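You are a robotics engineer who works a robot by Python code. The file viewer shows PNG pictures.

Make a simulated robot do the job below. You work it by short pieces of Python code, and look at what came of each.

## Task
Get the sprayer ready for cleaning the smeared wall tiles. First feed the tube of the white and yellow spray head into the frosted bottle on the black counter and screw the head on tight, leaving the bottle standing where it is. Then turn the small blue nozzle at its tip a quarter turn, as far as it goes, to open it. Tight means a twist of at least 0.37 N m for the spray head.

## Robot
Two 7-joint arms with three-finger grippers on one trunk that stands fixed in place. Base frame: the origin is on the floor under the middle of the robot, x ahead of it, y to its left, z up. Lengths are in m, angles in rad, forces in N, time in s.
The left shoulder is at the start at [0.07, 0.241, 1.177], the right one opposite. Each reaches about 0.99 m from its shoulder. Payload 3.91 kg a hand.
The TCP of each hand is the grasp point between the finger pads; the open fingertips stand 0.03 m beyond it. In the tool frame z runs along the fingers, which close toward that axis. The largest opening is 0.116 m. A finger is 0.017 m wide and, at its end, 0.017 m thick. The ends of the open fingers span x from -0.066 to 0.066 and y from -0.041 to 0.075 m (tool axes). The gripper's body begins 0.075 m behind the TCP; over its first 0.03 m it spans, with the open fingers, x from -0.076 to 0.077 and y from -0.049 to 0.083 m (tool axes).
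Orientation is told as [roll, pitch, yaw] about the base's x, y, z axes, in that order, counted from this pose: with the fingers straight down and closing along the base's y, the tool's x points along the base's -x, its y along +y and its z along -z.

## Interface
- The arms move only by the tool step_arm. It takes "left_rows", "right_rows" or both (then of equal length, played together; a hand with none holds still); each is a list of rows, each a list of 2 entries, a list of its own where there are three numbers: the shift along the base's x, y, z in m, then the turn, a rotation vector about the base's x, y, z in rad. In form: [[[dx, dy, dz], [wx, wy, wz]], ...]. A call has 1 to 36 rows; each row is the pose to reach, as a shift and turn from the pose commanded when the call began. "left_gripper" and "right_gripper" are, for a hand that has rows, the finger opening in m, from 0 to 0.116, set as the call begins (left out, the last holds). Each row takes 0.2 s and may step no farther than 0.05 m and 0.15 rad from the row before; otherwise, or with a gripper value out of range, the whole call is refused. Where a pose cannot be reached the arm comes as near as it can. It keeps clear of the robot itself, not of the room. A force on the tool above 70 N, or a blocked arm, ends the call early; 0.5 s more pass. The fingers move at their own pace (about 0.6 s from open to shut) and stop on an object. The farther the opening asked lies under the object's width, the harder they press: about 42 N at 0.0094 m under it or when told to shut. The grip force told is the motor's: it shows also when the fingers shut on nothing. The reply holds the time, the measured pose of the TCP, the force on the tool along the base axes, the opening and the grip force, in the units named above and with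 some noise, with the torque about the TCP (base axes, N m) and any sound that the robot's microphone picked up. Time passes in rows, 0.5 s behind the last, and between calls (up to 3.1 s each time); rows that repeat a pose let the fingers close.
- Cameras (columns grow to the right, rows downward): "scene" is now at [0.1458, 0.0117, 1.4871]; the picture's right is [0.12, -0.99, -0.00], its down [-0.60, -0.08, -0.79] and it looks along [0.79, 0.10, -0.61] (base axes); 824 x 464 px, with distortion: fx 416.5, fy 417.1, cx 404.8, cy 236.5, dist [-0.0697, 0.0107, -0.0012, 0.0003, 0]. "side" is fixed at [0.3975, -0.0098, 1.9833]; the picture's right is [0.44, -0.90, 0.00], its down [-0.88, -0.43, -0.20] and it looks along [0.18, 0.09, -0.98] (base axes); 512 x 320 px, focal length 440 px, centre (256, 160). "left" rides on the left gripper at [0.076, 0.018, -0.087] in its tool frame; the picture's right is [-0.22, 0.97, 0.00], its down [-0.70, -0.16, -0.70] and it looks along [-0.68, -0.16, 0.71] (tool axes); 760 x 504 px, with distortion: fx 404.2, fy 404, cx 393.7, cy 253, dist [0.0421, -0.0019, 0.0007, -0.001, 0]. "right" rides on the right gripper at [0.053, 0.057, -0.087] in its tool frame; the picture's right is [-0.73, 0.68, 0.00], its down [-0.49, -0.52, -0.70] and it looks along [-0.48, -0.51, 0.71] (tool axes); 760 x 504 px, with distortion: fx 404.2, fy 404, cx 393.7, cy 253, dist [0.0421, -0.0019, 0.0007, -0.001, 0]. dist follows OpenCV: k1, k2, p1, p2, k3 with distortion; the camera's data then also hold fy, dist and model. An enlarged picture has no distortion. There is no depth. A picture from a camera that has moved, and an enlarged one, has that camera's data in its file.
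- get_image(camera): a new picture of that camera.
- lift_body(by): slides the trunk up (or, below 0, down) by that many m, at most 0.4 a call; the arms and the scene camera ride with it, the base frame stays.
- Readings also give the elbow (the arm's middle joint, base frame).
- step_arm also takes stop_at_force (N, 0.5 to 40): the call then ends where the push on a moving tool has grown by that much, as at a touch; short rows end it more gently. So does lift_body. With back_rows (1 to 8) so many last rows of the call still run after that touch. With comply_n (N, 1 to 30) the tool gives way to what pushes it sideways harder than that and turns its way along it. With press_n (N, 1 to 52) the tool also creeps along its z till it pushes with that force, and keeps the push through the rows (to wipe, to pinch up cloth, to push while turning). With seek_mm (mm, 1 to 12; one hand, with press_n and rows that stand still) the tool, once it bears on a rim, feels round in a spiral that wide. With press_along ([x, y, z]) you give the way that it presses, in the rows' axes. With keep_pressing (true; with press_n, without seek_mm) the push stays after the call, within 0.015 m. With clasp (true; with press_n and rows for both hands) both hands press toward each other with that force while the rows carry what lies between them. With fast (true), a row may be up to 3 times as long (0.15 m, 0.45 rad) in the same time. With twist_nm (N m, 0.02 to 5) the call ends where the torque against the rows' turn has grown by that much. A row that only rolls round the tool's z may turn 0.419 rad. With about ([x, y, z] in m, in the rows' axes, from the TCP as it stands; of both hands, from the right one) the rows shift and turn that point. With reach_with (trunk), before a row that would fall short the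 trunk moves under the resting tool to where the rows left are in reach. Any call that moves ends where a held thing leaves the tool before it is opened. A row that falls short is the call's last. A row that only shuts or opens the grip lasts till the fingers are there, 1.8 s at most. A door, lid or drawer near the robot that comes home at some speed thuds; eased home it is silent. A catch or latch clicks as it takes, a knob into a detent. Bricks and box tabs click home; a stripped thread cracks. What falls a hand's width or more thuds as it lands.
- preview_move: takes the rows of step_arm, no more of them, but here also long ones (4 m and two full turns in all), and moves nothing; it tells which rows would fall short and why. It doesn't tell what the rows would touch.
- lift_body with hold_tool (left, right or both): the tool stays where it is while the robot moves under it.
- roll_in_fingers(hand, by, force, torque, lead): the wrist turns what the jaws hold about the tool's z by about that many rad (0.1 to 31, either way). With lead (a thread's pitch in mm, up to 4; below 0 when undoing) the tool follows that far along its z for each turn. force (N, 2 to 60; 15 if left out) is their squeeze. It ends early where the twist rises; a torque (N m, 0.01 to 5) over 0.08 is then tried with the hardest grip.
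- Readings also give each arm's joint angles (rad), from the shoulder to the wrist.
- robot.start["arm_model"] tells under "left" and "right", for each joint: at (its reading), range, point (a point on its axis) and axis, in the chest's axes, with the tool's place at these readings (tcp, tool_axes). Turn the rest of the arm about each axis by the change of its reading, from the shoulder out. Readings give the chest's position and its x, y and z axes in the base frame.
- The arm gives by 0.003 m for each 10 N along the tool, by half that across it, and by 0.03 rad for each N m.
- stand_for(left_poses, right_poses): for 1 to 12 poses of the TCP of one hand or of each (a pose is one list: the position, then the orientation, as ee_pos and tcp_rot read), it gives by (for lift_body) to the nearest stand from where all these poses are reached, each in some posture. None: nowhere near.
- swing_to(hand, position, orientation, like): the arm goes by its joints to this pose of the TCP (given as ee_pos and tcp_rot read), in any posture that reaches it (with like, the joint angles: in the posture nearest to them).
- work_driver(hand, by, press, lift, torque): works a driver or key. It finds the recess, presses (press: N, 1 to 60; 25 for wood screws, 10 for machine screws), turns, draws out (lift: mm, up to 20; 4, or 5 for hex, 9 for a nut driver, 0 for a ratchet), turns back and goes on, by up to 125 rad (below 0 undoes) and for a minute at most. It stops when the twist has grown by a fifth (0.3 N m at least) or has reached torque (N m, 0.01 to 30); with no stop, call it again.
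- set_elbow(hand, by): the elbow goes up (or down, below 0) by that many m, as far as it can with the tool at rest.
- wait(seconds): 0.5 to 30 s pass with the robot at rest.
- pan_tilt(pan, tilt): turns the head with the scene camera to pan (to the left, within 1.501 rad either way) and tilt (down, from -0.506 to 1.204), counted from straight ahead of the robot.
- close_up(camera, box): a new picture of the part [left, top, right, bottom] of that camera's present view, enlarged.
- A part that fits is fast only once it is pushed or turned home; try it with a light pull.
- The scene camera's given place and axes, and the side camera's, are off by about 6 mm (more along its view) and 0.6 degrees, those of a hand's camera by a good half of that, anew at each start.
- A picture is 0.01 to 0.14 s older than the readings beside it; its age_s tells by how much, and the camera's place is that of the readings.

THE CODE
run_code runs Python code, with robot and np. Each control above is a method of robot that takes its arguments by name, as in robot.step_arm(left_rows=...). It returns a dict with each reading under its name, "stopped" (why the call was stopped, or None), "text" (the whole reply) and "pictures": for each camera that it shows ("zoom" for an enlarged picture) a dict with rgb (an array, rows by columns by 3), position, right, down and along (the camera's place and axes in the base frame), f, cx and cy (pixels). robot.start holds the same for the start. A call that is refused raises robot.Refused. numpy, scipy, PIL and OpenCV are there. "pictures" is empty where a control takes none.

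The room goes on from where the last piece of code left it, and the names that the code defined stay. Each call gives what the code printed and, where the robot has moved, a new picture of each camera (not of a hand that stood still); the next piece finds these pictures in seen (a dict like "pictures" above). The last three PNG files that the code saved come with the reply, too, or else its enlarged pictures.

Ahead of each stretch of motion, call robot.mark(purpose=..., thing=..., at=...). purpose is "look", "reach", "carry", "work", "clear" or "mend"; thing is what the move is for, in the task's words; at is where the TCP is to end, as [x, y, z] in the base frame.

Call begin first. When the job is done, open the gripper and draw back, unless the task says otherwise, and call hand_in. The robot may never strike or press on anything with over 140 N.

Request:
begin()

```text
The code runs in /workdir/runs/start0.
time: 0.0
left_ee_pos: [0.6163, 0.3553, 1.2183]
left_tcp_rot: [0.001, 0.0, 0.001]
left_force: [-0.1, 1.1, -1.2]
left_torque: [-0.03, 0.03, 0.01]
left_finger_gap: 0.1157
left_gripper_force: 0.1
left_joint angles: [2.745, -0.024, -0.307, 1.438, 0.613, -1.587, 0.159]
left_elbow: [0.2406, 0.2435, 1.5051]
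right_ee_pos: [0.353, -0.0504, 1.3146]
right_tcp_rot: [-0.001, 0.003, 0.0]
right_force: [-0.3, -0.2, 0.5]
right_torque: [0.01, 0.0, 0.02]
right_finger_gap: 0.116
right_gripper_force: 0.0
right_joint angles: [2.67, 0.574, 1.372, 1.897, 1.85, 2.093, -2.564]
right_elbow: [0.2261, -0.4125, 1.465]
trunk travel left (down, up): [-0.714, 0.126]
chest position: [0.004, 0.0002, 1.1762]
chest axes: [[1.0, -0.0002, -0.0033], [0.0002, 1.0, -0.0002], [0.0033, 0.0002, 1.0]]
head pan, tilt: [0.126, 0.649]
at 0 s; pictures: scene, right, left, side
```

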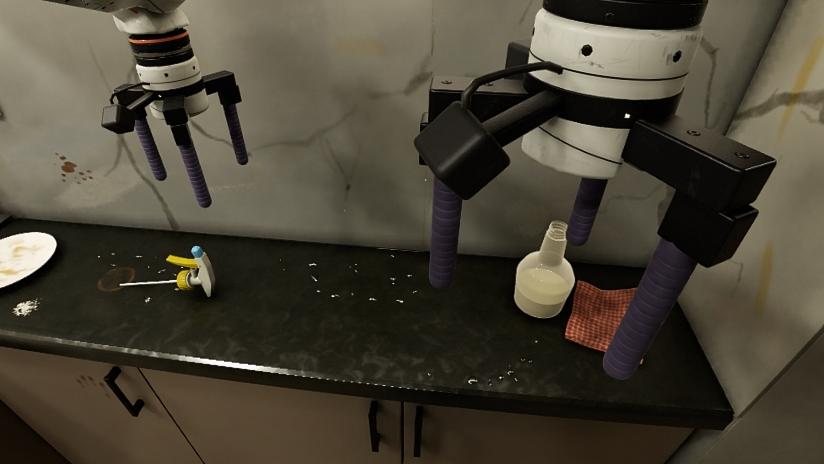

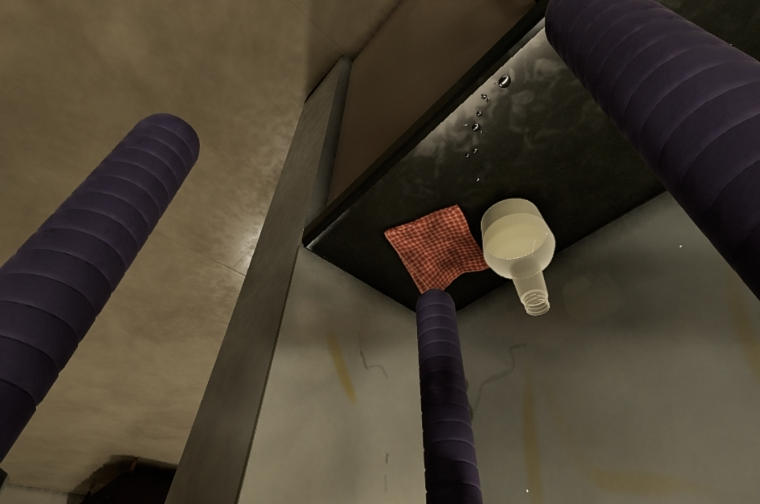

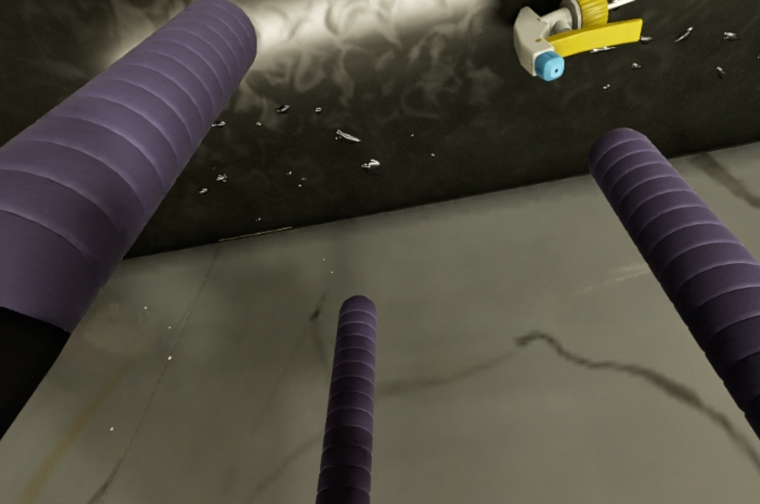

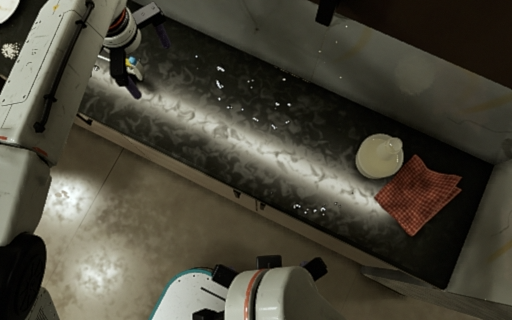

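```python
import json
from PIL import Image
print(robot.start.keys())
print(robot.start['arm_model'])
for k,p in robot.start['pictures'].items():
    print(k,{a:(b if a!='rgb' else b.shape) for a,b in p.items()})
z1=robot.close_up(camera='scene',box=[105,225,245,315])
z2=robot.close_up(camera='scene',box=[475,210,615,330])
z3=robot.close_up(camera='left',box=[490,0,670,110])
print(z1['text'])
print({a:(b if a!='rgb' else b.shape) for a,b in z1['pictures']['zoom'].items()})
```

```text
dict_keys(['stopped', 'text', 'time', 'left_ee_pos', 'left_tcp_rot', 'left_force', 'left_torque', 'left_finger_gap', 'left_gripper_force', 'left_joint angles', 'left_elbow', 'right_ee_pos', 'right_tcp_rot', 'right_force', 'right_torque', 'right_finger_gap', 'right_gripper_force', 'right_joint angles', 'right_elbow', 'trunk travel left (down, up)', 'chest position', 'chest axes', 'head pan, tilt', 'pictures', 'arm_model'])
{'left': {'at': [2.74488, -0.02374, -0.307, 1.43745, 0.61313, -1.58581, 0.15952], 'range': [[-1.15192, 2.96706], [-0.40143, 2.56563], [-2.56563, 2.56563], [0.03491, 2.51327], [-2.86234, 2.86234], [-2.86234, 2.86234], [-3.00197, 3.00197]], 'point': [[0.0661, 0.1648, 0.0006], [0.0661, 0.2407, 0.0006], [0.1086, 0.2381, 0.1032], [0.2367, 0.2417, 0.3307], [0.3608, 0.2766, 0.333], [0.6063, 0.3551, 0.2713], [0.6067, 0.3551, 0.2163]], 'axis': [[0.0, -1.0, -0.0002], [-0.9236, -0.0001, 0.3834], [-0.3832, 0.024, -0.9233], [-0.2704, 0.9529, 0.137], [-0.9263, -0.2963, 0.2327], [-0.1411, -0.855, 0.4991], [-0.0067, -0.0002, 1.0]], 'slides': [False, False, False, False, False, False, False], 'tcp': [0.6078, 0.3552, 0.0463], 'tool_axes': [[-1.0, 0.0002, -0.0067], [0.0002, 1.0, 0.0002], [0.0067, 0.0002, -1.0]]}, 'right': {'at': [2.67035, 0.57369, 1.37148, 1.89647, 1.85057, 2.09195, -2.56319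], 'range': [[-1.15192, 2.96706], [-0.40143, 2.56563], [-2.56563, 2.56563], [0.03491, 2.51327], [-2.86234, 2.86234], [-2.86234, 2.86234], [-3.00197, 3.00197]], 'point': [[0.0661, -0.1653, 0.0006], [0.0661, -0.2412, 0.0005], [0.1081, -0.3015, 0.0838], [0.2198, -0.4154, 0.2905], [0.27, -0.3046, 0.3333], [0.3425, -0.0518, 0.3665], [0.3428, -0.0517, 0.3115]], 'axis': [[0.0, -1.0, -0.0002], [0.8925, 0.0001, -0.451], [0.3788, -0.5429, 0.7495], [-0.8264, 0.1662, 0.5381], [0.2735, 0.9536, 0.1255], [-0.4704, 0.7255, -0.5023], [0.0057, 0.0008, -1.0]], 'slides': [False, False, False, False, False, False, False], 'tcp': [0.3438, -0.0516, 0.1415], 'tool_axes': [[-1.0, 0.0001, -0.0057], [0.0001, 1.0, 0.0008], [0.0057, 0.0008, -1.0]]}}
scene {'position': array([0.1458, 0.0117, 1.4871]), 'right': array([ 1.244e-01, -9.922e-01, -2.000e-04]), 'down': array([-0.602 , -0.0753, -0.7949]), 'along': array([ 0.7887,  0.099 , -0.6067]), 'f': 416.5, 'cx': 404.8, 'cy': 236.5, 'fy': 417.1, 'dist': array([-0.0697,  0.0107, -0.0012,  0.0003,  0.    ]), 'model': 'radial', 'age_s': 0.037, 'rgb': (464, 824, 3)}
right {'position': array([0.2988, 0.0057, 1.4024]), 'right': array([ 0.7316,  0.6818, -0.0013]), 'down': array([ 0.4878, -0.5221,  0.6996]), 'along': array([ 0.4763, -0.5125, -0.7145]), 'f': 404.2, 'cx': 393.7, 'cy': 253.0, 'fy': 404.0, 'dist': array([ 0.0421, -0.0019,  0.0007, -0.001 ,  0.    ]), 'model': 'radial', 'age_s': 0.051, 'rgb': (504, 760, 3)}
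left {'position': array([0.5409, 0.3743, 1.3048]), 'right': array([ 2.247e-01,  9.744e-01, -1.000e-04]), 'down': array([ 0.6955, -0.1603,  0.7003]), 'along': array([ 0.6824, -0.1574, -0.7138]), 'f': 404.2, 'cx': 393.7, 'cy': 253.0, 'fy': 404.0, 'dist': array([ 0.0421, -0.0019,  0.0007, -0.001 ,  0.    ]), 'model': 'radial', 'age_s': 0.047, 'rgb': (504, 760, 3)}
side {'position': array([ 0.3975, -0.0098,  1.9833]), 'right': array([ 0.44 , -0.898,  0.   ]), 'down': array([-0.8796, -0.431 , -0.2015]), 'along': array([ 0.1809,  0.0887, -0.9795]), 'f': 439.6, 'cx': 256.0, 'cy': 160.0, 'age_s': 0.055, 'rgb': (320, 512, 3)}
4.92 times; it has an f, cx and cy of its own
{'position': array([0.1458, 0.0117, 1.4871]), 'right': array([ 1.244e-01, -9.922e-01, -2.000e-04]), 'down': array([-0.602 , -0.0753, -0.7949]), 'along': array([ 0.7887,  0.099 , -0.6067]), 'f': 2048.4, 'cx': 1576.4, 'cy': 57.0, 'age_s': 0.037, 'rgb': (460, 824, 3)}
at 0 s; pictures: 002_zoom.png, 003_zoom.png, 004_zoom.png
```

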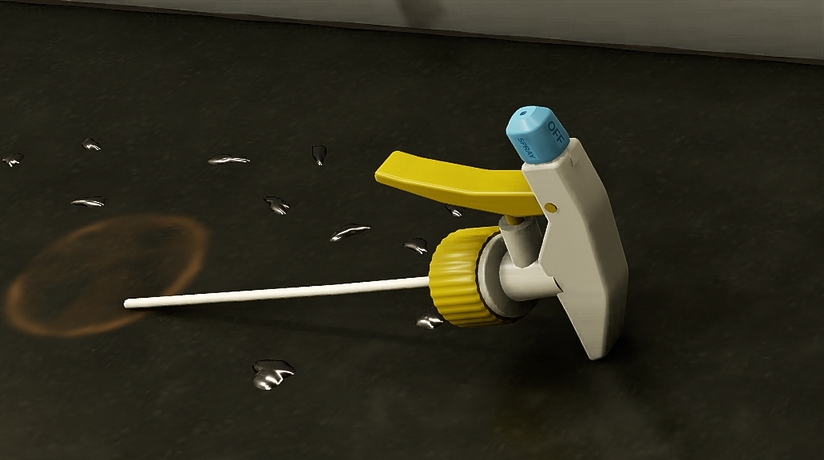

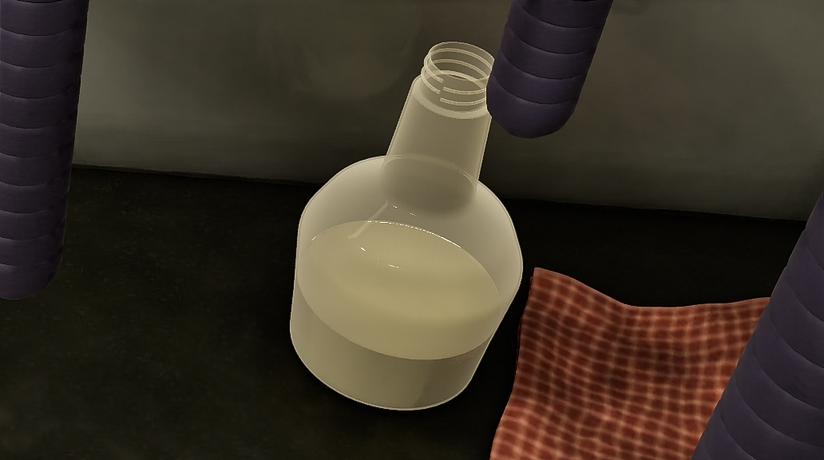

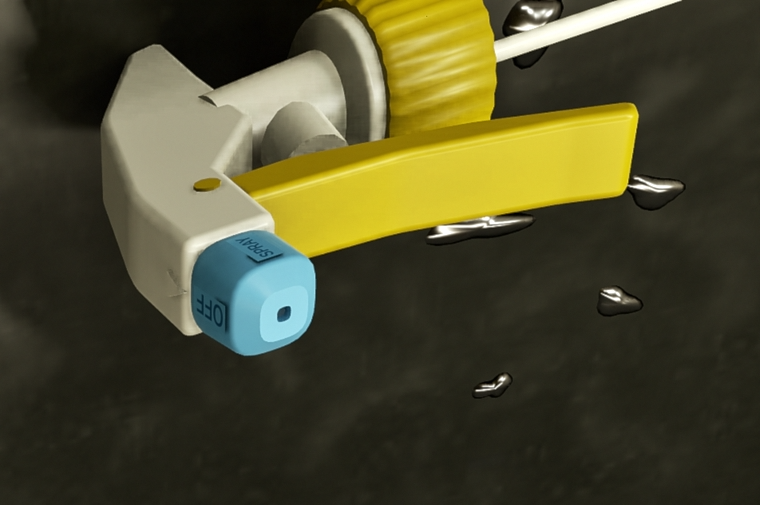

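```python
import cv2
from scipy.spatial.transform import Rotation as Rot
np.set_printoptions(precision=4,suppress=True,linewidth=150)
def ray(p,u,v):
    if 'dist' in p and p['dist'] is not None:
        K=np.array([[p['f'],0,p['cx']],[0,p.get('fy',p['f']),p['cy']],[0,0,1]])
        x,y=cv2.undistortPoints(np.array([[[u,v]]],float),K,np.array(p['dist']))[0,0]
    else:
        x=(u-p['cx'])/p['f'];y=(v-p['cy'])/p.get('fy',p['f'])
    d=x*np.array(p['right'])+y*np.array(p['down'])+np.array(p['along'])
    return np.array(p['position']),d/np.linalg.norm(d)
def proj(p,X):
    X=np.atleast_2d(X)-np.array(p['position'])
    c=np.stack([X@np.array(p['right']),X@np.array(p['down']),X@np.array(p['along'])],1)
    K=np.array([[p['f'],0,p['cx']],[0,p.get('fy',p['f']),p['cy']],[0,0,1]])
    d=np.array(p['dist']) if p.get('dist') is not None else np.zeros(5)
    return cv2.projectPoints(c,np.zeros(3),np.zeros(3),K,d)[0][:,0,:]
def tri(*obs):
    A=np.zeros((3,3));b=np.zeros(3);R=[]
    for p,u,v in obs:
        o,d=ray(p,u,v);M=np.eye(3)-np.outer(d,d);A+=M;b+=M@o;R.append((o,M))
    X=np.linalg.solve(A,b)
    return X,np.array([np.linalg.norm(M@(X-o)) for o,M in R])
def onz(p,u,v,z):
    o,d=ray(p,u,v);return o+d*(z-o[2])/d[2]
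def zoom(cam,box):
    return robot.close_up(camera=cam,box=[int(round(b)) for b in box])['pictures']['zoom']
Z1,Z2,Z3=[z['pictures']['zoom'] for z in (z1,z2,z3)]
print('nozzle hole',tri((Z1,523,113),(Z3,284,314)))
print('pin',tri((Z1,551,208),(Z3,207,185)))
print('tail',tri((Z1,591,358),(Z3,160,46)))
print('trig tip',tri((Z1,376,175),(Z3,636,105)))
print('trig tip2',tri((Z1,396,152),(Z3,626,192)))
Z4=zoom('side',[340,115,430,195])
Z5=zoom('right',[450,185,600,330])
Z6=zoom('side',[80,35,170,105])
```

```text
nozzle hole (array([0.6658, 0.4566, 1.0263]), array([0.0007, 0.0007]))
pin (array([0.6583, 0.4543, 0.9877]), array([0.0007, 0.0007]))
tail (array([0.6598, 0.4648, 0.9069]), array([0.0004, 0.0004]))
trig tip (array([0.6578, 0.5184, 0.9973]), array([0.0011, 0.0011]))
trig tip2 (array([0.6713, 0.5192, 0.9969]), array([0.001, 0.001]))
at 0 s; pictures: 005_zoom.png, 006_zoom.png, 007_zoom.png
```

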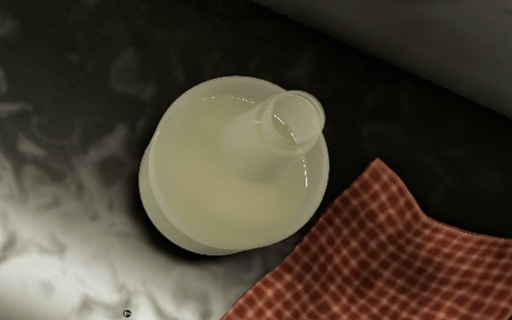

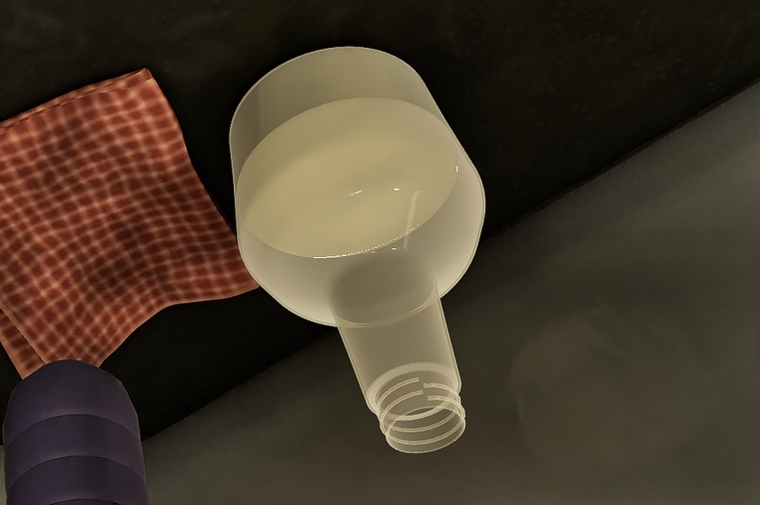

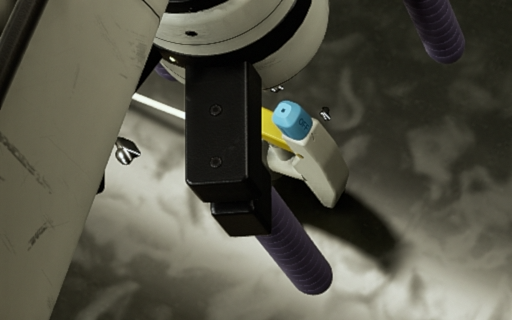

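```python
print('nozzle hole',tri((Z1,523,113),(Z3,284,314),(Z6,283,110)))
print('mouth',tri((Z2,461,63),(Z4,297,118),(Z5,425,430)))
print('mouth',tri((Z2,461,63),(Z4,297,118)),tri((Z4,297,118),(Z5,425,430)),tri((Z2,461,63),(Z5,425,430)))
print('cloth corner',tri((Z2,534,268),(Z4,377,157)))
print('drop',tri((Z1,272,376),(Z6,127,151)))
print('drop',tri((Z1,430,322),(Z3,532,20)))
print('drop',tri((Z1,320,155),(Z3,492,385)))
print('drop',tri((Z1,277,205),(Z3,619,301)))
Z7=zoom('scene',[160,235,230,305])
Z8=zoom('scene',[525,215,590,275])
Z9=zoom('right',[500,265,570,325])
```

```text
nozzle hole (array([0.6628, 0.4514, 1.0282]), array([0.003 , 0.0044, 0.0069]))
mouth (array([ 0.7234, -0.1748,  1.0814]), array([0.0054, 0.0025, 0.0052]))
mouth (array([ 0.7211, -0.1735,  1.0889]), array([0.0024, 0.0024])) (array([ 0.7271, -0.1781,  1.0718]), array([0.001, 0.001])) (array([ 0.6604, -0.1501,  1.1273]), array([0.0037, 0.0037]))
cloth corner (array([ 0.7808, -0.2581,  0.921 ]), array([0.003, 0.003]))
drop (array([0.6292, 0.5691, 0.9155]), array([0.005, 0.005]))
drop (array([0.6712, 0.5378, 0.9067]), array([0.0014, 0.0014]))
drop (array([0.6633, 0.5056, 1.0233]), array([0.0276, 0.0276]))
drop (array([0.6745, 0.5441, 0.9833]), array([0.0281, 0.0281]))
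at 0 s; pictures: 008_zoom.png, 009_zoom.png, 010_zoom.png
```

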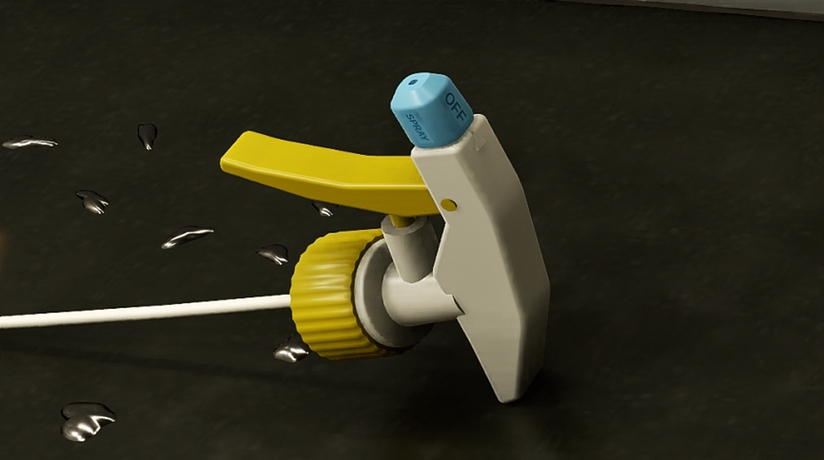

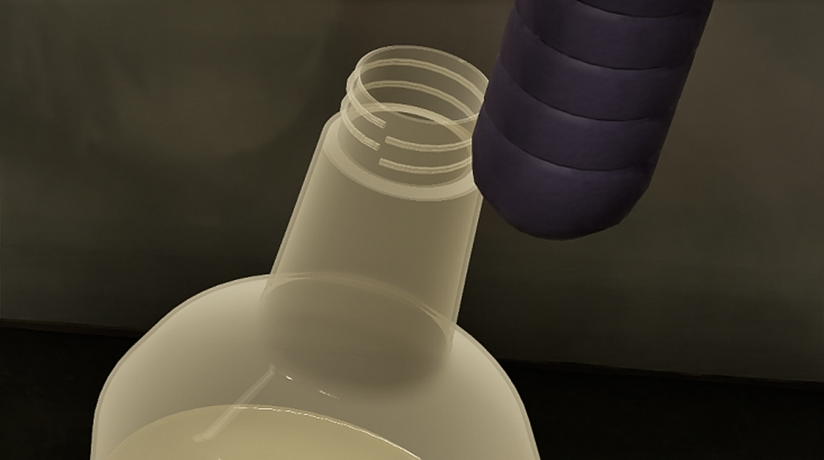

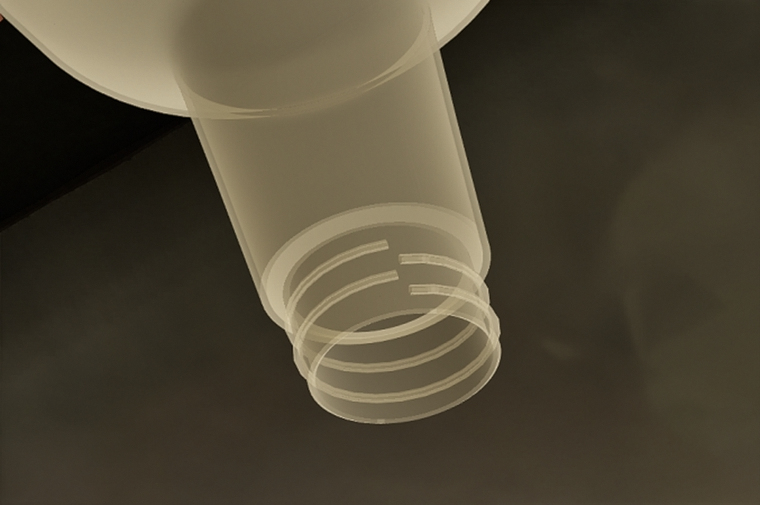

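```python
tip=onz(Z1,125,304,0.907);print('tube tip',tip)
noz=np.array([0.6658,0.4566,1.0263])
h=tip-noz;h[2]=0;h/=np.linalg.norm(h);sN=np.cross(h,[0,0,1]);print(h,sN)
def onpl(p,u,v,P0,N):
    o,d=ray(p,u,v);return o+d*((P0-o)@N)/(d@N)
for nm,p,u,v,off in [('tube@collar',Z7,290,301,0),('tube mid',Z7,0,322,0),('tube L',Z3,497,50,0),('tube L2',Z3,660,-2,0),('tube side',Z6,134,97,0),('tube side',Z6,185,114,0)]:
    print(nm,onpl(p,u,v,noz+sN*off,sN))
# tube line from two planes
def plane(p,a,b):
    o,d1=ray(p,*a);o,d2=ray(p,*b);n=np.cross(d1,d2);n/=np.linalg.norm(n);return n,n@o
def line2(pl1,pl2):
    d=np.cross(pl1[0],pl2[0]);d/=np.linalg.norm(d)
    P=np.linalg.solve(np.array([pl1[0],pl2[0],d]),[pl1[1],pl2[1],0]);return P,d
pS=plane(Z1,(125,304),(428,282));pL=plane(Z3,(497,50),(660,-3));pT=plane(Z6,(134,97),(185,114))
for a,b in [(pS,pL),(pS,pT)]:
    P,d=line2(a,b);print(d,[P+d*(y-P[1])/d[1] for y in (0.48,0.52,0.66)])
# bottle
for z in (1.07,1.075,1.08,1.085):
    print(z,onz(Z8,424,82,z),onz(Z9,404,368,z),onz(Z4,297,118,z))
# base circle
for p,pts in [(Z2,[(291,330),(305,365),(350,398),(410,410),(460,393),(473,375)]),(Z5,[(231,125),(255,83),(300,54),(350,46),(400,58),(425,83)]),(Z4,[(139,185),(148,215),(175,243),(215,255)])]:
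    P=np.array([onz(p,u,v,0.905) for u,v in pts])[:,:2]
    A=np.c_[2*P,np.ones(len(P))];s=np.linalg.lstsq(A,(P**2).sum(1),rcond=None)[0];print(s[:2],np.sqrt(s[2]+s[:2]@s[:2]))
S=robot.start['pictures']['scene'];T=robot.start['pictures']['side']
for u,v in [(20,218),(300,243),(500,256),(680,270),(733,415),(400,385),(0,333)]:
    print((u,v),onz(S,u,v,0.905))
```

```text
tube tip [0.6644 0.6666 0.907 ]
[-0.0066  1.      0.    ] [ 1.      0.0066 -0.    ]
tube@collar [0.6653 0.5262 0.9352]
tube mid [0.6647 0.6281 0.9149]
tube L [0.6654 0.5182 0.9383]
tube L2 [0.6652 0.5488 0.9324]
tube side [0.665  0.5844 0.9029]
tube side [0.6652 0.5454 0.9171]
[ 0.0112 -0.9815  0.1913] [array([0.6668, 0.48  , 0.9432]), array([0.6663, 0.52  , 0.9354]), array([0.6647, 0.66  , 0.9081])]
[-0.0763  0.9877 -0.1367] [array([0.6642, 0.48  , 0.9454]), array([0.6611, 0.52  , 0.9398]), array([0.6503, 0.66  , 0.9205])]
1.07 [ 0.7514 -0.1809  1.07  ] [ 0.73   -0.1782  1.07  ] [ 0.7274 -0.1794  1.07  ]
1.075 [ 0.7441 -0.1786  1.075 ] [ 0.7235 -0.1754  1.075 ] [ 0.7256 -0.1785  1.075 ]
1.08 [ 0.7369 -0.1763  1.08  ] [ 0.717  -0.1727  1.08  ] [ 0.7238 -0.1775  1.08  ]
1.085 [ 0.7296 -0.1739  1.085 ] [ 0.7106 -0.1699  1.085 ] [ 0.722  -0.1766  1.085 ]
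[ 0.7333 -0.1745] 0.04545764450740607
[ 0.7165 -0.1724] 0.04493803974315275
[ 0.7251 -0.1782] 0.045785208378855746
(20, 218) [0.8547 1.11   0.905 ]
(300, 243) [0.8488 0.3395 0.905 ]
(500, 256) [ 0.8588 -0.1077  0.905 ]
(680, 270) [ 0.8577 -0.4926  0.905 ]
(733, 415) [ 0.5183 -0.4467  0.905 ]
(400, 385) [0.518  0.0662 0.905 ]
(0, 333) [0.5138 0.8177 0.905 ]
at 0 s; pictures: none, as the robot has not moved
```

```python
Za=zoom('side',[256,0,512,160])
Zb=zoom('scene',[70,0,290,220])
Zc=zoom('side',[0,0,256,160])
for u,v in [(340,17),(420,60),(511,100)]:
    print([onz(T,u,v,z) for z in (1.35,1.45,1.55,1.65)])
```

```text
[array([0.7794, 0.0299, 1.35  ]), array([0.7191, 0.0236, 1.45  ]), array([0.6588, 0.0174, 1.55  ]), array([0.5985, 0.0111, 1.65  ])]
[array([ 0.7673, -0.1104,  1.35  ]), array([ 0.7089, -0.0945,  1.45  ]), array([ 0.6505, -0.0786,  1.55  ]), array([ 0.5921, -0.0627,  1.65  ])]
[array([ 0.7675, -0.2582,  1.35  ]), array([ 0.7091, -0.219 ,  1.45  ]), array([ 0.6506, -0.1797,  1.55  ]), array([ 0.5922, -0.1405,  1.65  ])]
at 0 s; pictures: 011_zoom.png, 012_zoom.png, 013_zoom.png
```

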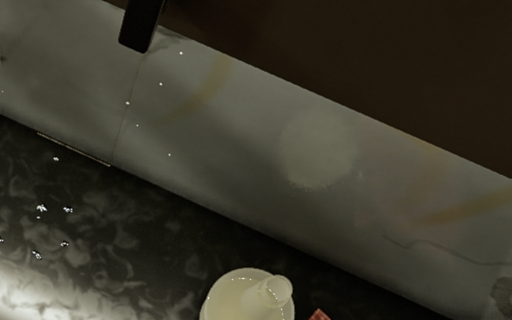

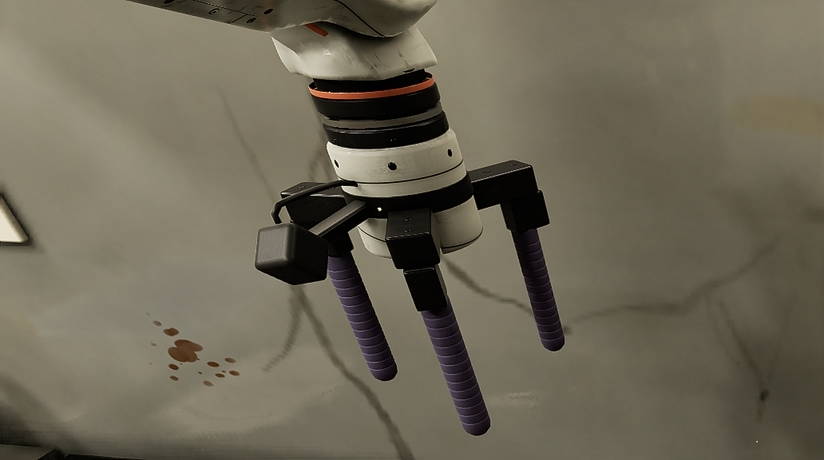

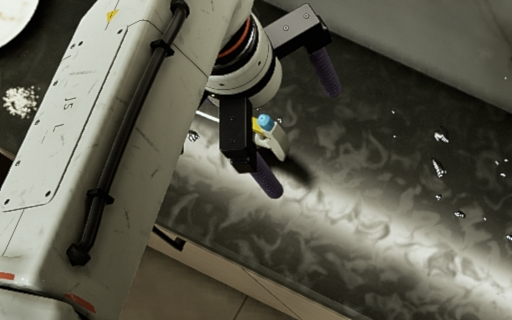

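```python
robot.mark(purpose='look',thing='headroom over the frosted bottle',at=robot.start['left_ee_pos'])
r=robot.pan_tilt(pan=0.126,tilt=0.2)
print(r['text'])
```

```text
time: 1.3
left_ee_pos: [0.6167, 0.3556, 1.2183]
left_tcp_rot: [0.001, 0.002, 0.001]
left_force: [-0.3, -0.3, -0.3]
left_torque: [0.02, 0.0, 0.01]
left_finger_gap: 0.1157
left_gripper_force: 0.1
left_joint angles: [2.744, -0.023, -0.307, 1.435, 0.614, -1.588, 0.161]
left_elbow: [0.2406, 0.2435, 1.5051]
right_ee_pos: [0.3535, -0.0501, 1.3149]
right_tcp_rot: [-0.001, 0.003, 0.0]
right_force: [0.3, -0.3, 0.1]
right_torque: [0.01, 0.03, 0.03]
right_finger_gap: 0.116
right_gripper_force: 0.1
right_joint angles: [2.67, 0.572, 1.37, 1.894, 1.85, 2.094, -2.566]
right_elbow: [0.2261, -0.4125, 1.465]
trunk travel left (down, up): [-0.714, 0.126]
chest position: [0.004, 0.0002, 1.1762]
chest axes: [[1.0, 0.0, -0.0033], [0.0, 1.0, -0.0002], [0.0033, 0.0002, 1.0]]
head pan, tilt: [0.126, 0.202]
at 1 s; pictures: scene, side
```

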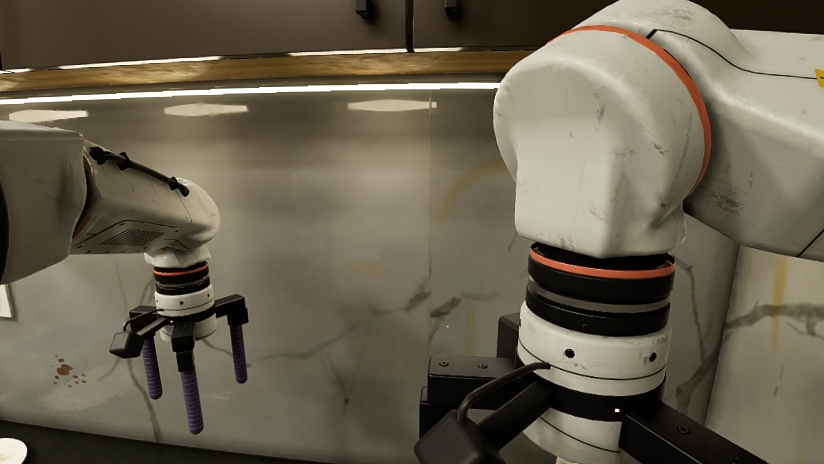

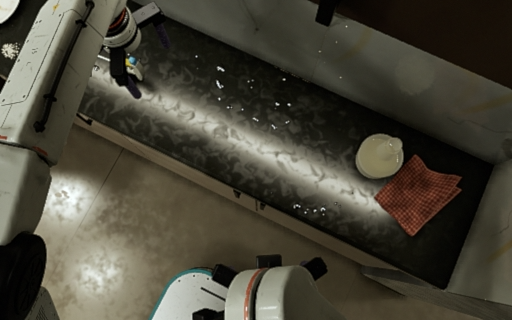

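```python
S2=seen['scene'];print(S2['position'])
P,d=line2(plane(S2,(100,67),(500,50)),plane(T,(340,17),(511,100)));print(P,d)
for u,v in [(200,60),(400,53),(500,50)]:
    pl=plane(T,(340,17),(511,100));o,dd=ray(S2,u,v);print(o+dd*(pl[1]-pl[0]@o)/(pl[0]@dd))
print(onpl(S2,400,90,np.array([.855,0,0]),np.array([1,0,0])))
AM=robot.start['arm_model']
R0=np.diag([-1.,1,-1])
def rpy2R(rpy): return Rot.from_euler('xyz',rpy).as_matrix()@R0
def R2rpy(R): return Rot.from_matrix(R@R0.T).as_euler('xyz')
def fk(hand,q,chest=np.array([0.004,0.0002,1.1762]),CA=np.array(robot.start['chest axes']).T):
    m=AM[hand];Rm=np.eye(3);t=np.zeros(3);pts=[]
    for i in range(7):
        p=np.array(m['point'][i]);a=np.array(m['axis'][i]);a=a/np.linalg.norm(a)
        pts.append(Rm@p+t)
        Ri=Rot.from_rotvec(a*(q[i]-m['at'][i])).as_matrix()
        t=Rm@(p-Ri@p)+t;Rm=Rm@Ri
    tcp=Rm@np.array(m['tcp'])+t;Rt=Rm@np.array(m['tool_axes']).T
    return CA@tcp+chest,CA@Rt,np.array([CA@p+chest for p in pts])
for hnd in ('left','right'):
    print(fk(hnd,r[hnd+'_joint angles']))
Zd=zoom('scene',[90,160,280,450])
```

```text
[0.1533 0.0127 1.5303]
[ 0.6082 -0.0361  1.6305] [0.036  0.9993 0.0087]
[0.6202 0.3104 1.6343]
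[0.6127 0.0755 1.6308]
[ 0.6085 -0.0277  1.6306]
[0.855  0.1087 1.6263]
(array([0.6124, 0.3554, 1.2208]), array([[-1.    , -0.0001,  0.0032],
       [-0.0001,  1.    , -0.0005],
       [-0.0032, -0.0005, -1.    ]]), array([[0.0701, 0.165 , 1.1765],
       [0.0702, 0.2409, 1.1765],
       [0.1131, 0.2384, 1.279 ],
       [0.2421, 0.2422, 1.5059],
       [0.3662, 0.2771, 1.508 ],
       [0.6116, 0.3555, 1.4458],
       [0.6119, 0.3554, 1.3908]]))
(array([ 0.3488, -0.0514,  1.3167]), array([[-1.    ,  0.0003,  0.0007],
       [ 0.0003,  1.    , -0.0006],
       [-0.0007, -0.0006, -1.    ]]), array([[ 0.0701, -0.1651,  1.1766],
       [ 0.0701, -0.241 ,  1.1765],
       [ 0.1124, -0.3011,  1.2598],
       [ 0.225 , -0.4146,  1.4662],
       [ 0.2755, -0.3039,  1.5088],
       [ 0.3486, -0.0513,  1.5417],
       [ 0.3487, -0.0512,  1.4867]]))
at 1 s; pictures: 016_zoom.png
```

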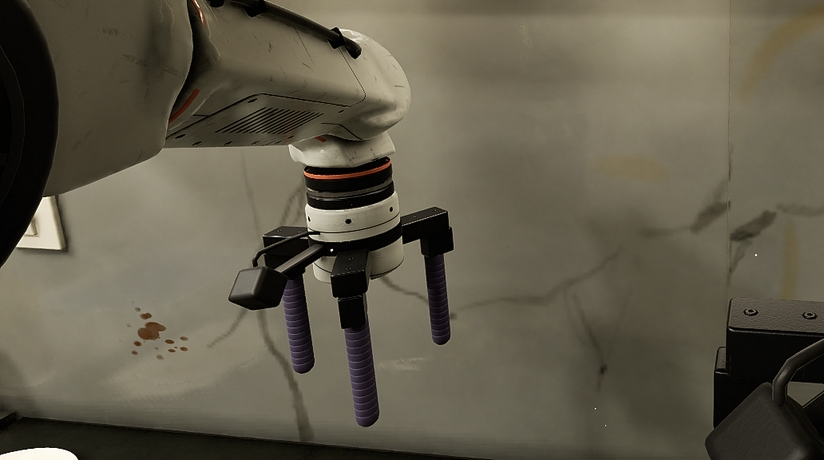

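```python
def draw(p,curves,name,scale=1,cols=None):
    im=np.ascontiguousarray(p['rgb']).copy()
    if scale!=1: im=cv2.resize(im,None,fx=scale,fy=scale,interpolation=cv2.INTER_CUBIC)
    for i,c in enumerate(curves):
        uv=(proj(p,c)+0.5)*scale-0.5
        col=cols[i] if cols else (255,0,0)
        if len(uv)==1: cv2.circle(im,tuple(np.round(uv[0]).astype(int)),3,col,1)
        else: cv2.polylines(im,[np.round(uv*16).astype(np.int32)],False,col,1,cv2.LINE_AA,4)
    Image.fromarray(im).save(name)
def circ(c,r,ax=(0,0,1),n=48):
    ax=np.array(ax,float);ax/=np.linalg.norm(ax);e1=np.cross(ax,[1,0,0] if abs(ax[0])<.9 else [0,1,0]);e1/=np.linalg.norm(e1);e2=np.cross(ax,e1)
    t=np.linspace(0,2*np.pi,n+1)[:,None];return np.array(c)+r*(np.cos(t)*e1+np.sin(t)*e2)
def axh(p,u,v,xy):
    o,d=ray(p,u,v);t=((np.array(xy)-o[:2])@d[:2])/(d[:2]@d[:2]);X=o+t*d;return X[2],np.linalg.norm(X[:2]-xy)
cR=(0.7165,-0.1724);cS=(0.7333,-0.1748)
for nm,u,v in [('mouth',404,368),('mouthL',309,388),('mouthR',500,350),('stepL',261,300),('stepR',491,255),('neckL',192,120),('neckR',440,45),('neckL0',172,55),('neckR0',428,5)]:
    print(nm,axh(Z9,u,v,cR))
for nm,u,v in [('mouth',424,82),('stepL',323,135),('neckL',272,275),('neckL0',262,305),('neckR',457,320),('neckR0',450,350)]:
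    print(nm,axh(Z8,u,v,cS))
for nm,u,v in [('L',231,140),('L',238,240),('R',482,185),('R',430,90)]:
    print(nm,axh(Z5,u,v,cR))
for nm,u,v in [('L',291,320),('L',298,230),('R',521,280),('R',480,362)]:
    print(nm,axh(Z2,u,v,cS))
prof=[(0.045,0.002),(0.045,0.075),(0.02,0.105),(0.0165,0.158),(0.013,0.176)]
draw(Z5,[circ((*cR,0.905+z),rr) for rr,z in prof],'a.png')
draw(Z2,[circ((*cS,0.905+z),rr) for rr,z in prof],'b.png')
# head profile in its own frame
aU=np.array([0.0066,-0.9815,0.1913]);aU/=np.linalg.norm(aU);nN=np.cross(aU,sN);nN*=np.sign(nN[2]);nN/=np.linalg.norm(nN);sN=np.cross(nN,aU);print(aU,nN,sN)
O=np.array([0.6657,0.515,0.9368])
def hf(X): return np.array([(X-O)@nN,(X-O)@aU,(X-O)@sN])
for nm,a,b in [('front low corner',(414,152),(270,214)),('front top corner',(463,150),(187,243)),('front top far',(483,117),(188,332)),('pin',(449,205),(207,185)),('notch',(446,225),(211,163)),('belly',(435,275),(247,115)),('neckjoin',(463,316),(203,97)),('tail low',(502,400),(160,46)),('tail top',(517,398),(135,52)),('hump rear',(522,318),(107,118)),('hump rear far',(548,282),(104,200)),('hump front',(493,222),(131,190)),('hump front far',(517,183),(131,283)),('hole',(413,82),(284,314))]:
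    X,e=tri((Z7,*a),(Z3,*b));print(nm,X,hf(X),e[0].round(4))
draw(Z7,[circ(O+aU*h,0.0185,aU) for h in (0,0.02)]+[np.array([O-aU*.155,O+aU*.08])],'c.png')
```

```text
mouth (np.float64(1.0804259457323742), np.float64(2.5238061829136206e-05))
mouthL (np.float64(1.0801388648502188), np.float64(0.01429094756880847))
mouthR (np.float64(1.0817242834759353), np.float64(0.014041306512152527))
stepL (np.float64(1.0619467422261755), np.float64(0.01758781919233343))
stepR (np.float64(1.0644324114802037), np.float64(0.01732554013175335))
neckL (np.float64(1.0229984681600206), np.float64(0.02036566937002045))
neckR (np.float64(1.0214460899538687), np.float64(0.02060310621339109))
neckL0 (np.float64(1.008139570066025), np.float64(0.020665755987125407))
neckR0 (np.float64(1.01255082569583), np.float64(0.020932386641399275))
mouth (np.float64(1.0825164732102044), np.float64(0.0003075858153066317))
stepL (np.float64(1.0628435417114839), np.float64(0.01726041497027617))
neckL (np.float64(1.0212768273646762), np.float64(0.02040724430990509))
neckL0 (np.float64(1.0120304034680725), np.float64(0.020911255534646855))
neckR (np.float64(1.022228763474264), np.float64(0.020964683800004894))
neckR0 (np.float64(1.0133920212645662), np.float64(0.021406591338321866))
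L (np.float64(0.8994369853192834), np.float64(0.04418451501673544))
L (np.float64(0.9647524563334946), np.float64(0.05105475446760884))
R (np.float64(0.9739881901381149), np.float64(0.050626588224268576))
R (np.float64(0.9080406723654365), np.float64(0.045867952542114794))
L (np.float64(0.9044599827275744), np.float64(0.04615171302413239))
L (np.float64(0.9655625512530597), np.float64(0.05235405937070666))
R (np.float64(0.9731663951283652), np.float64(0.05185537021271897))
R (np.float64(0.9142920753818906), np.float64(0.046363687294707))
[ 0.0066 -0.9815  0.1913] [-0.0013  0.1913  0.9815] [ 1.      0.0067 -0.    ]
front low corner [0.6584 0.4591 1.0066] [ 0.0578  0.0682 -0.0076] 0.0002
front top corner [0.66   0.4458 1.0071] [ 0.0558  0.0814 -0.0061] 0.0002
front top far [0.6736 0.4462 1.0082] [0.0569 0.0812 0.0075] 0.0004
pin [0.6583 0.4542 0.9879] [ 0.0385  0.0694 -0.0078] 0.0006
notch [0.6573 0.4566 0.981 ] [ 0.0322  0.0657 -0.0087] 0.0008
belly [0.6588 0.4682 0.9588] [ 0.0127  0.0501 -0.0072] 0.0006
neckjoin [0.6592 0.4647 0.9427] [-0.0038  0.0505 -0.0069] 0.0008
tail low [0.6599 0.4647 0.9068] [-0.0391  0.0436 -0.0061] 0.0003
tail top [0.6594 0.4592 0.9088] [-0.0382  0.0493 -0.0067] 0.0001
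hump rear [0.6587 0.4465 0.9441] [-0.0059  0.0686 -0.0074] 0.0002
hump rear far [0.6727 0.4453 0.9456] [-0.0047  0.0702  0.0065] 0.0002
hump front [0.6582 0.4427 0.9828] [ 0.0313  0.0797 -0.008 ] 0.0005
hump front far [0.6727 0.4422 0.9851] [0.0335 0.0807 0.0065] 0.0008
hole [0.6659 0.4566 1.0261] [ 0.0765  0.0744 -0.0002] 0.0007
at 1 s; pictures: a.png, b.png, c.png
```

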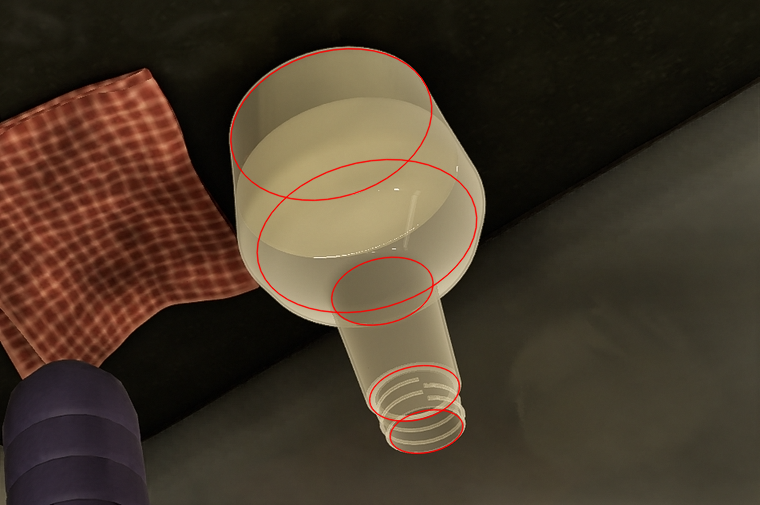

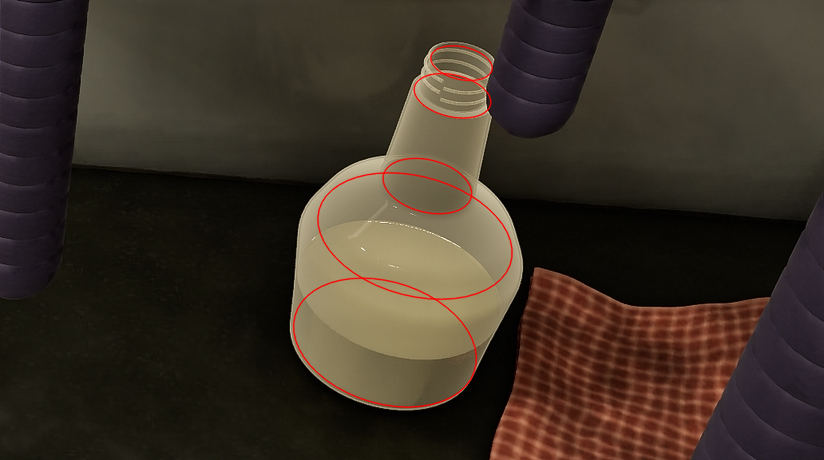

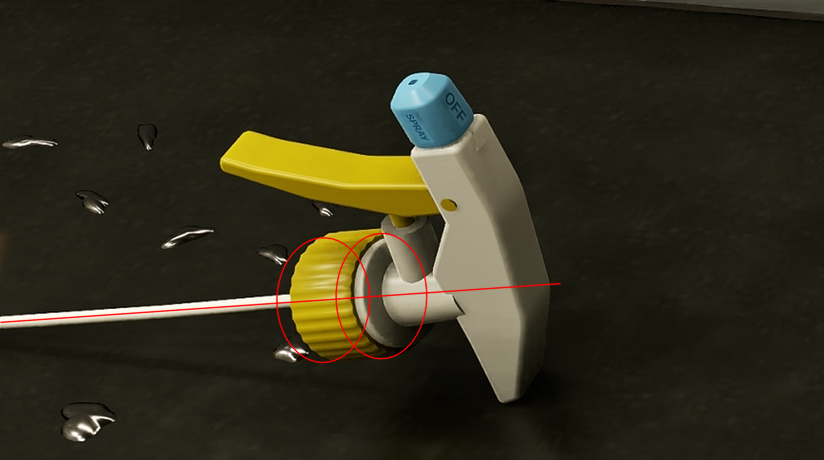

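```python
from scipy.spatial.transform import Slerp
from scipy.optimize import least_squares
for u,v in [(495,163),(447,288),(200,40),(350,98)]: print(onz(T,u,v,0.905))
RC=robot.start['pictures']['right']
for u,v in [(305,245),(415,312),(560,250),(660,195)]: print(onz(RC,u,v,0.905))
th=np.radians(28)
# head frame columns: n, s(=a x n), a
def HR(n,a): return np.c_[n,np.cross(a,n),a]
RH0=HR(nN,aU)
tx=np.array([np.cos(th),0,-np.sin(th)]);tz=np.array([-np.sin(th),0,-np.cos(th)]);ty=np.cross(tz,tx)
R_ht=np.c_[tx,ty,tz]
p_ht=np.array([0.004,0,0.048])-0.0215*tz-0.0056*ty
Rg=RH0@R_ht;pg=O+RH0@p_ht
print(pg,Rg)
B=np.array([0.723,-0.176]);ZM=1.080
def up(psi): 
    psi=np.radians(psi);return HR(np.array([np.cos(psi),np.sin(psi),0]),np.array([0,0,1.]))
def Lpose(psi,zO,xy=None):
    xy=B if xy is None else xy
    return np.array([*xy,zO])+up(psi)@p_ht,up(psi)@R_ht
last=r
def cur(hand,rr=None):
    rr=rr or last;return np.array(rr[hand+'_ee_pos']),rpy2R(rr[hand+'_tcp_rot'])
def rel(p0,R0_,p,R): return [list(map(float,p-p0)),list(map(float,Rot.from_matrix(R@R0_.T).as_rotvec()))]
p0,Rl=cur('left')
W=[(pg-0.09*Rg[:,2],Rg),(pg,Rg),(pg+[0,0,.12],Rg),Lpose(170,1.26,(0.68,0.1)),Lpose(170,1.25),Lpose(170,1.07),Lpose(135,1.07),Lpose(100,1.07)]
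print(robot.preview_move(left_rows=[rel(p0,Rl,*w) for w in W])['text'])
def ik(hand,p,R,q0,w=0.01,chest=None):
    lo,hi=np.array(AM[hand]['range']).T
    chest=np.array(last['chest position']) if chest is None else chest
    def f(q):
        a,b,_=fk(hand,q,chest);return np.r_[a-p,0.3*Rot.from_matrix(b@R.T).as_rotvec(),w*(q-q0)*0.3]
    s=least_squares(f,np.clip(q0,lo+1e-3,hi-1e-3),bounds=(lo,hi));return s.x,np.linalg.norm(s.fun[:6])
q=np.array(last['left_joint angles'])
for w in W:
    q,e=ik('left',*w,q);print(q,round(e,4),fk('left',q)[2][[3,5]].ravel())
def down(az):
    az=np.radians(az);x=np.array([np.cos(az),np.sin(az),0]);z=np.array([0,0,-1.]);return np.c_[x,np.cross(z,x),z]
q=np.array(last['right_joint angles'])
for w in [(np.array([0.45,-0.2,1.28]),down(230)),(np.array([0.55,-0.32,1.22]),down(280))]+[(np.array([*B,1.14]),down(a)) for a in range(370,0,-45)]:
    q,e=ik('right',*w,q);print(q,round(e,4),fk('right',q)[2][[3,5]].ravel())
```

```text
[ 0.8527 -0.4522  0.905 ]
[ 0.5179 -0.4533  0.905 ]
[0.8232 0.3643 0.905 ]
[ 0.8499 -0.058   0.905 ]
[ 0.5082 -0.4393  0.905 ]
[ 0.7746 -0.4432  0.905 ]
[ 0.8319 -0.1529  0.905 ]
[0.8373 0.0078 0.905 ]
[0.6605 0.4519 0.9634] [[-0.0042  1.     -0.0052]
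 [ 0.6297  0.0067  0.7768]
 [ 0.7768 -0.     -0.6297]]
every row is in reach
[ 2.3281 -0.2057 -0.126   1.5312 -0.4521 -1.2157 -0.6767] 0.0001 [0.3562 0.1692 1.4026 0.6621 0.2072 1.1618]
[ 2.211  -0.1207 -0.2112  1.5155 -0.5875 -1.0618 -0.6819] 0.0 [0.3845 0.203  1.371  0.6616 0.2771 1.1051]
[ 2.4232 -0.0962 -0.1843  1.5253 -0.5047 -1.2154 -0.8082] 0.0 [0.3371 0.2112 1.4333 0.6616 0.2771 1.2251]
[ 2.9318 -0.1124  0.1818  1.4355  0.3764 -1.1621  0.342 ] 0.0001 [0.1779 0.1935 1.529  0.5611 0.1153 1.5256]
[ 2.3997 -0.4014  0.6711  0.5544  0.0363 -1.6147  1.0126] 0.0005 [ 0.3137  0.0775  1.4047  0.6038 -0.1604  1.5154]
[ 2.4266 -0.3799  0.586   1.0701 -0.1738 -1.0356  0.9679] 0.0001 [ 0.3115  0.0868  1.4133  0.6042 -0.1608  1.3357]
[ 2.2927 -0.1161  0.8217  1.1353 -0.2958 -0.9841  0.3036] 0.0 [ 0.3586  0.1742  1.4011  0.6343 -0.0954  1.3357]
[ 2.0624 -0.0357  1.0594  0.9007 -0.1907 -1.3234 -0.3182] 0.0001 [ 0.4028  0.1992  1.3367  0.6966 -0.0591  1.3356]
[ 2.4836  0.8858  1.3903  2.1869  1.571   1.8876 -3.002 ] 0.1563 [ 0.2329 -0.5075  1.3779  0.361  -0.1439  1.4445]
[ 2.9276 -0.0546 -0.2346  1.6819  0.5434 -1.502  -1.5598] 0.0002 [ 0.1795 -0.2284  1.5314  0.5498 -0.32    1.4449]
[ 2.4074 -0.0014  0.178   1.0956  0.3439 -1.5751 -2.6868] 0.0001 [ 0.3417 -0.2348  1.4299  0.723  -0.176   1.365 ]
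[ 2.4171 -0.0954  0.0284  1.0957  0.5183 -1.5711 -1.9962] 0.0 [ 0.3384 -0.2049  1.4309  0.723  -0.176   1.365 ]
[ 2.414  -0.1784 -0.1038  1.0959  0.6776 -1.5843 -1.2863] 0.0 [ 0.3368 -0.1787  1.4276  0.7229 -0.176   1.365 ]
[ 2.4023 -0.2486 -0.219   1.0959  0.8175 -1.608  -0.5582] 0.0 [ 0.3363 -0.1569  1.4217  0.7229 -0.176   1.365 ]
[ 2.3857 -0.3064 -0.3185  1.0958  0.9375 -1.6365  0.1851] 0.0 [ 0.3366 -0.1392  1.4145  0.7229 -0.1759  1.365 ]
[ 2.367  -0.3531 -0.4038  1.0956  1.0387 -1.6661  0.9403] 0.0 [ 0.3374 -0.1251  1.4071  0.723  -0.1759  1.365 ]
[ 2.3479 -0.3905 -0.4765  1.0954  1.1235 -1.6944  1.7041] 0.0 [ 0.3383 -0.114   1.4     0.723  -0.1759  1.365 ]
[ 2.3415 -0.4014 -0.4987  1.0953  1.149  -1.7036  2.4837] 0.0 [ 0.3387 -0.1108  1.3977  0.723  -0.176   1.365 ]
[ 2.4245 -0.4014 -0.4675  1.2789  1.1314 -1.5112  3.002 ] 0.0457 [ 0.3195 -0.1099  1.4187  0.6932 -0.2051  1.353 ]
at 1 s; pictures: scene, side
```

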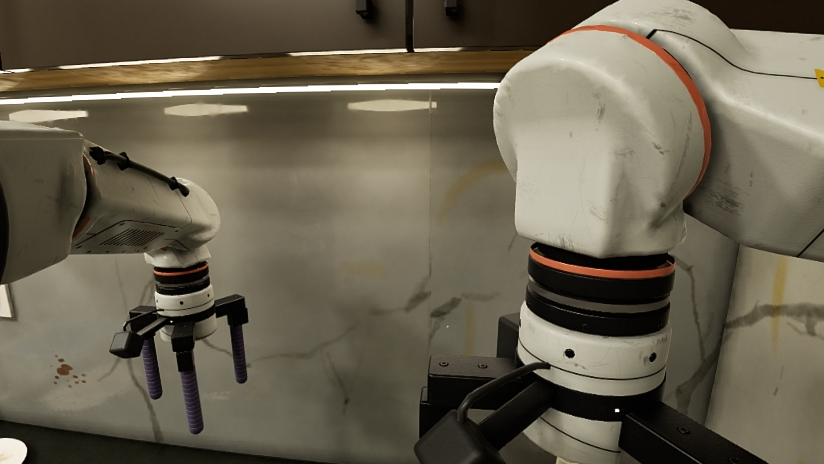

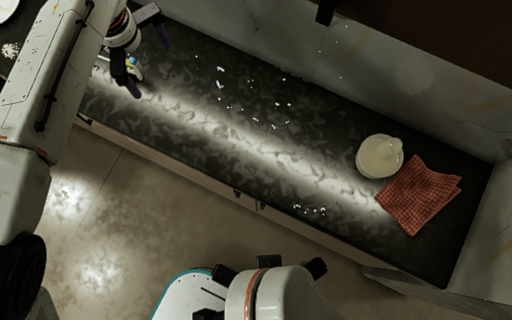

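```python
def ikE(hand,p,R,q0,j2=0.3,chest=None,bounds=True):
    lo,hi=np.array(AM[hand]['range']).T
    if not bounds: lo=lo.copy();hi=hi.copy();lo[6]=-9;hi[6]=9;lo[4]=-9;hi[4]=9
    chest=np.array(last['chest position']) if chest is None else chest
    def f(q):
        a,b,_=fk(hand,q,chest);return np.r_[a-p,0.3*Rot.from_matrix(b@R.T).as_rotvec(),0.01*(q[1]-j2)]
    s=least_squares(f,np.clip(q0,lo+1e-3,hi-1e-3),bounds=(lo,hi));return s.x,np.linalg.norm(s.fun[:6])
for q0 in ([2.4,.3,.6,1.1,2.,1.6,-2.5],[2.4,.3,.6,1.1,0,-1.6,0]):
  for j2 in (0.1,0.35,0.55):
    q,e=ikE('right',np.array([*B,1.14]),down(180),np.array(q0),j2,bounds=False);print(q,round(e,4),fk('right',q)[2][3])
p0r,Rr=cur('right')
print(robot.preview_move(right_rows=[rel(p0r,Rr,np.array([0.54,-0.30,1.22]),down(270))])['text'])
```

```text
[ 2.3803  0.1     0.3458  1.0956  2.3497  1.6032 -3.3547] 0.0 [ 0.3469 -0.2671  1.4229]
[ 2.2015  0.35    0.8774  1.0956  1.7201  1.817  -3.2038] 0.0 [ 0.3699 -0.3445  1.3699]
[ 1.8514  0.4675  1.5716  1.0961  0.9261  2.2564 -3.3062] 0.0 [ 0.4015 -0.3789  1.2722]
[ 2.3802  0.1     0.3462  1.0958  0.1616 -1.6032  0.7411] 0.0 [ 0.3469 -0.2671  1.4229]
[ 2.2014  0.35    0.8777  1.096  -0.281  -1.817   1.0789] 0.0 [ 0.37   -0.3445  1.3699]
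[ 1.8514  0.4675  1.5714  1.0964 -0.5908 -2.2563  1.4603] 0.0 [ 0.4015 -0.3789  1.2722]
right hand would fall short: row 1 (row 1: joint 7 at its end (1 is at the shoulder); short by 0.256 m and 1.222 rad; another posture of the arm reaches the last pose; with reach_with the robot looks for a place from which the rows are in reach)
at 1 s; pictures: scene, side
```

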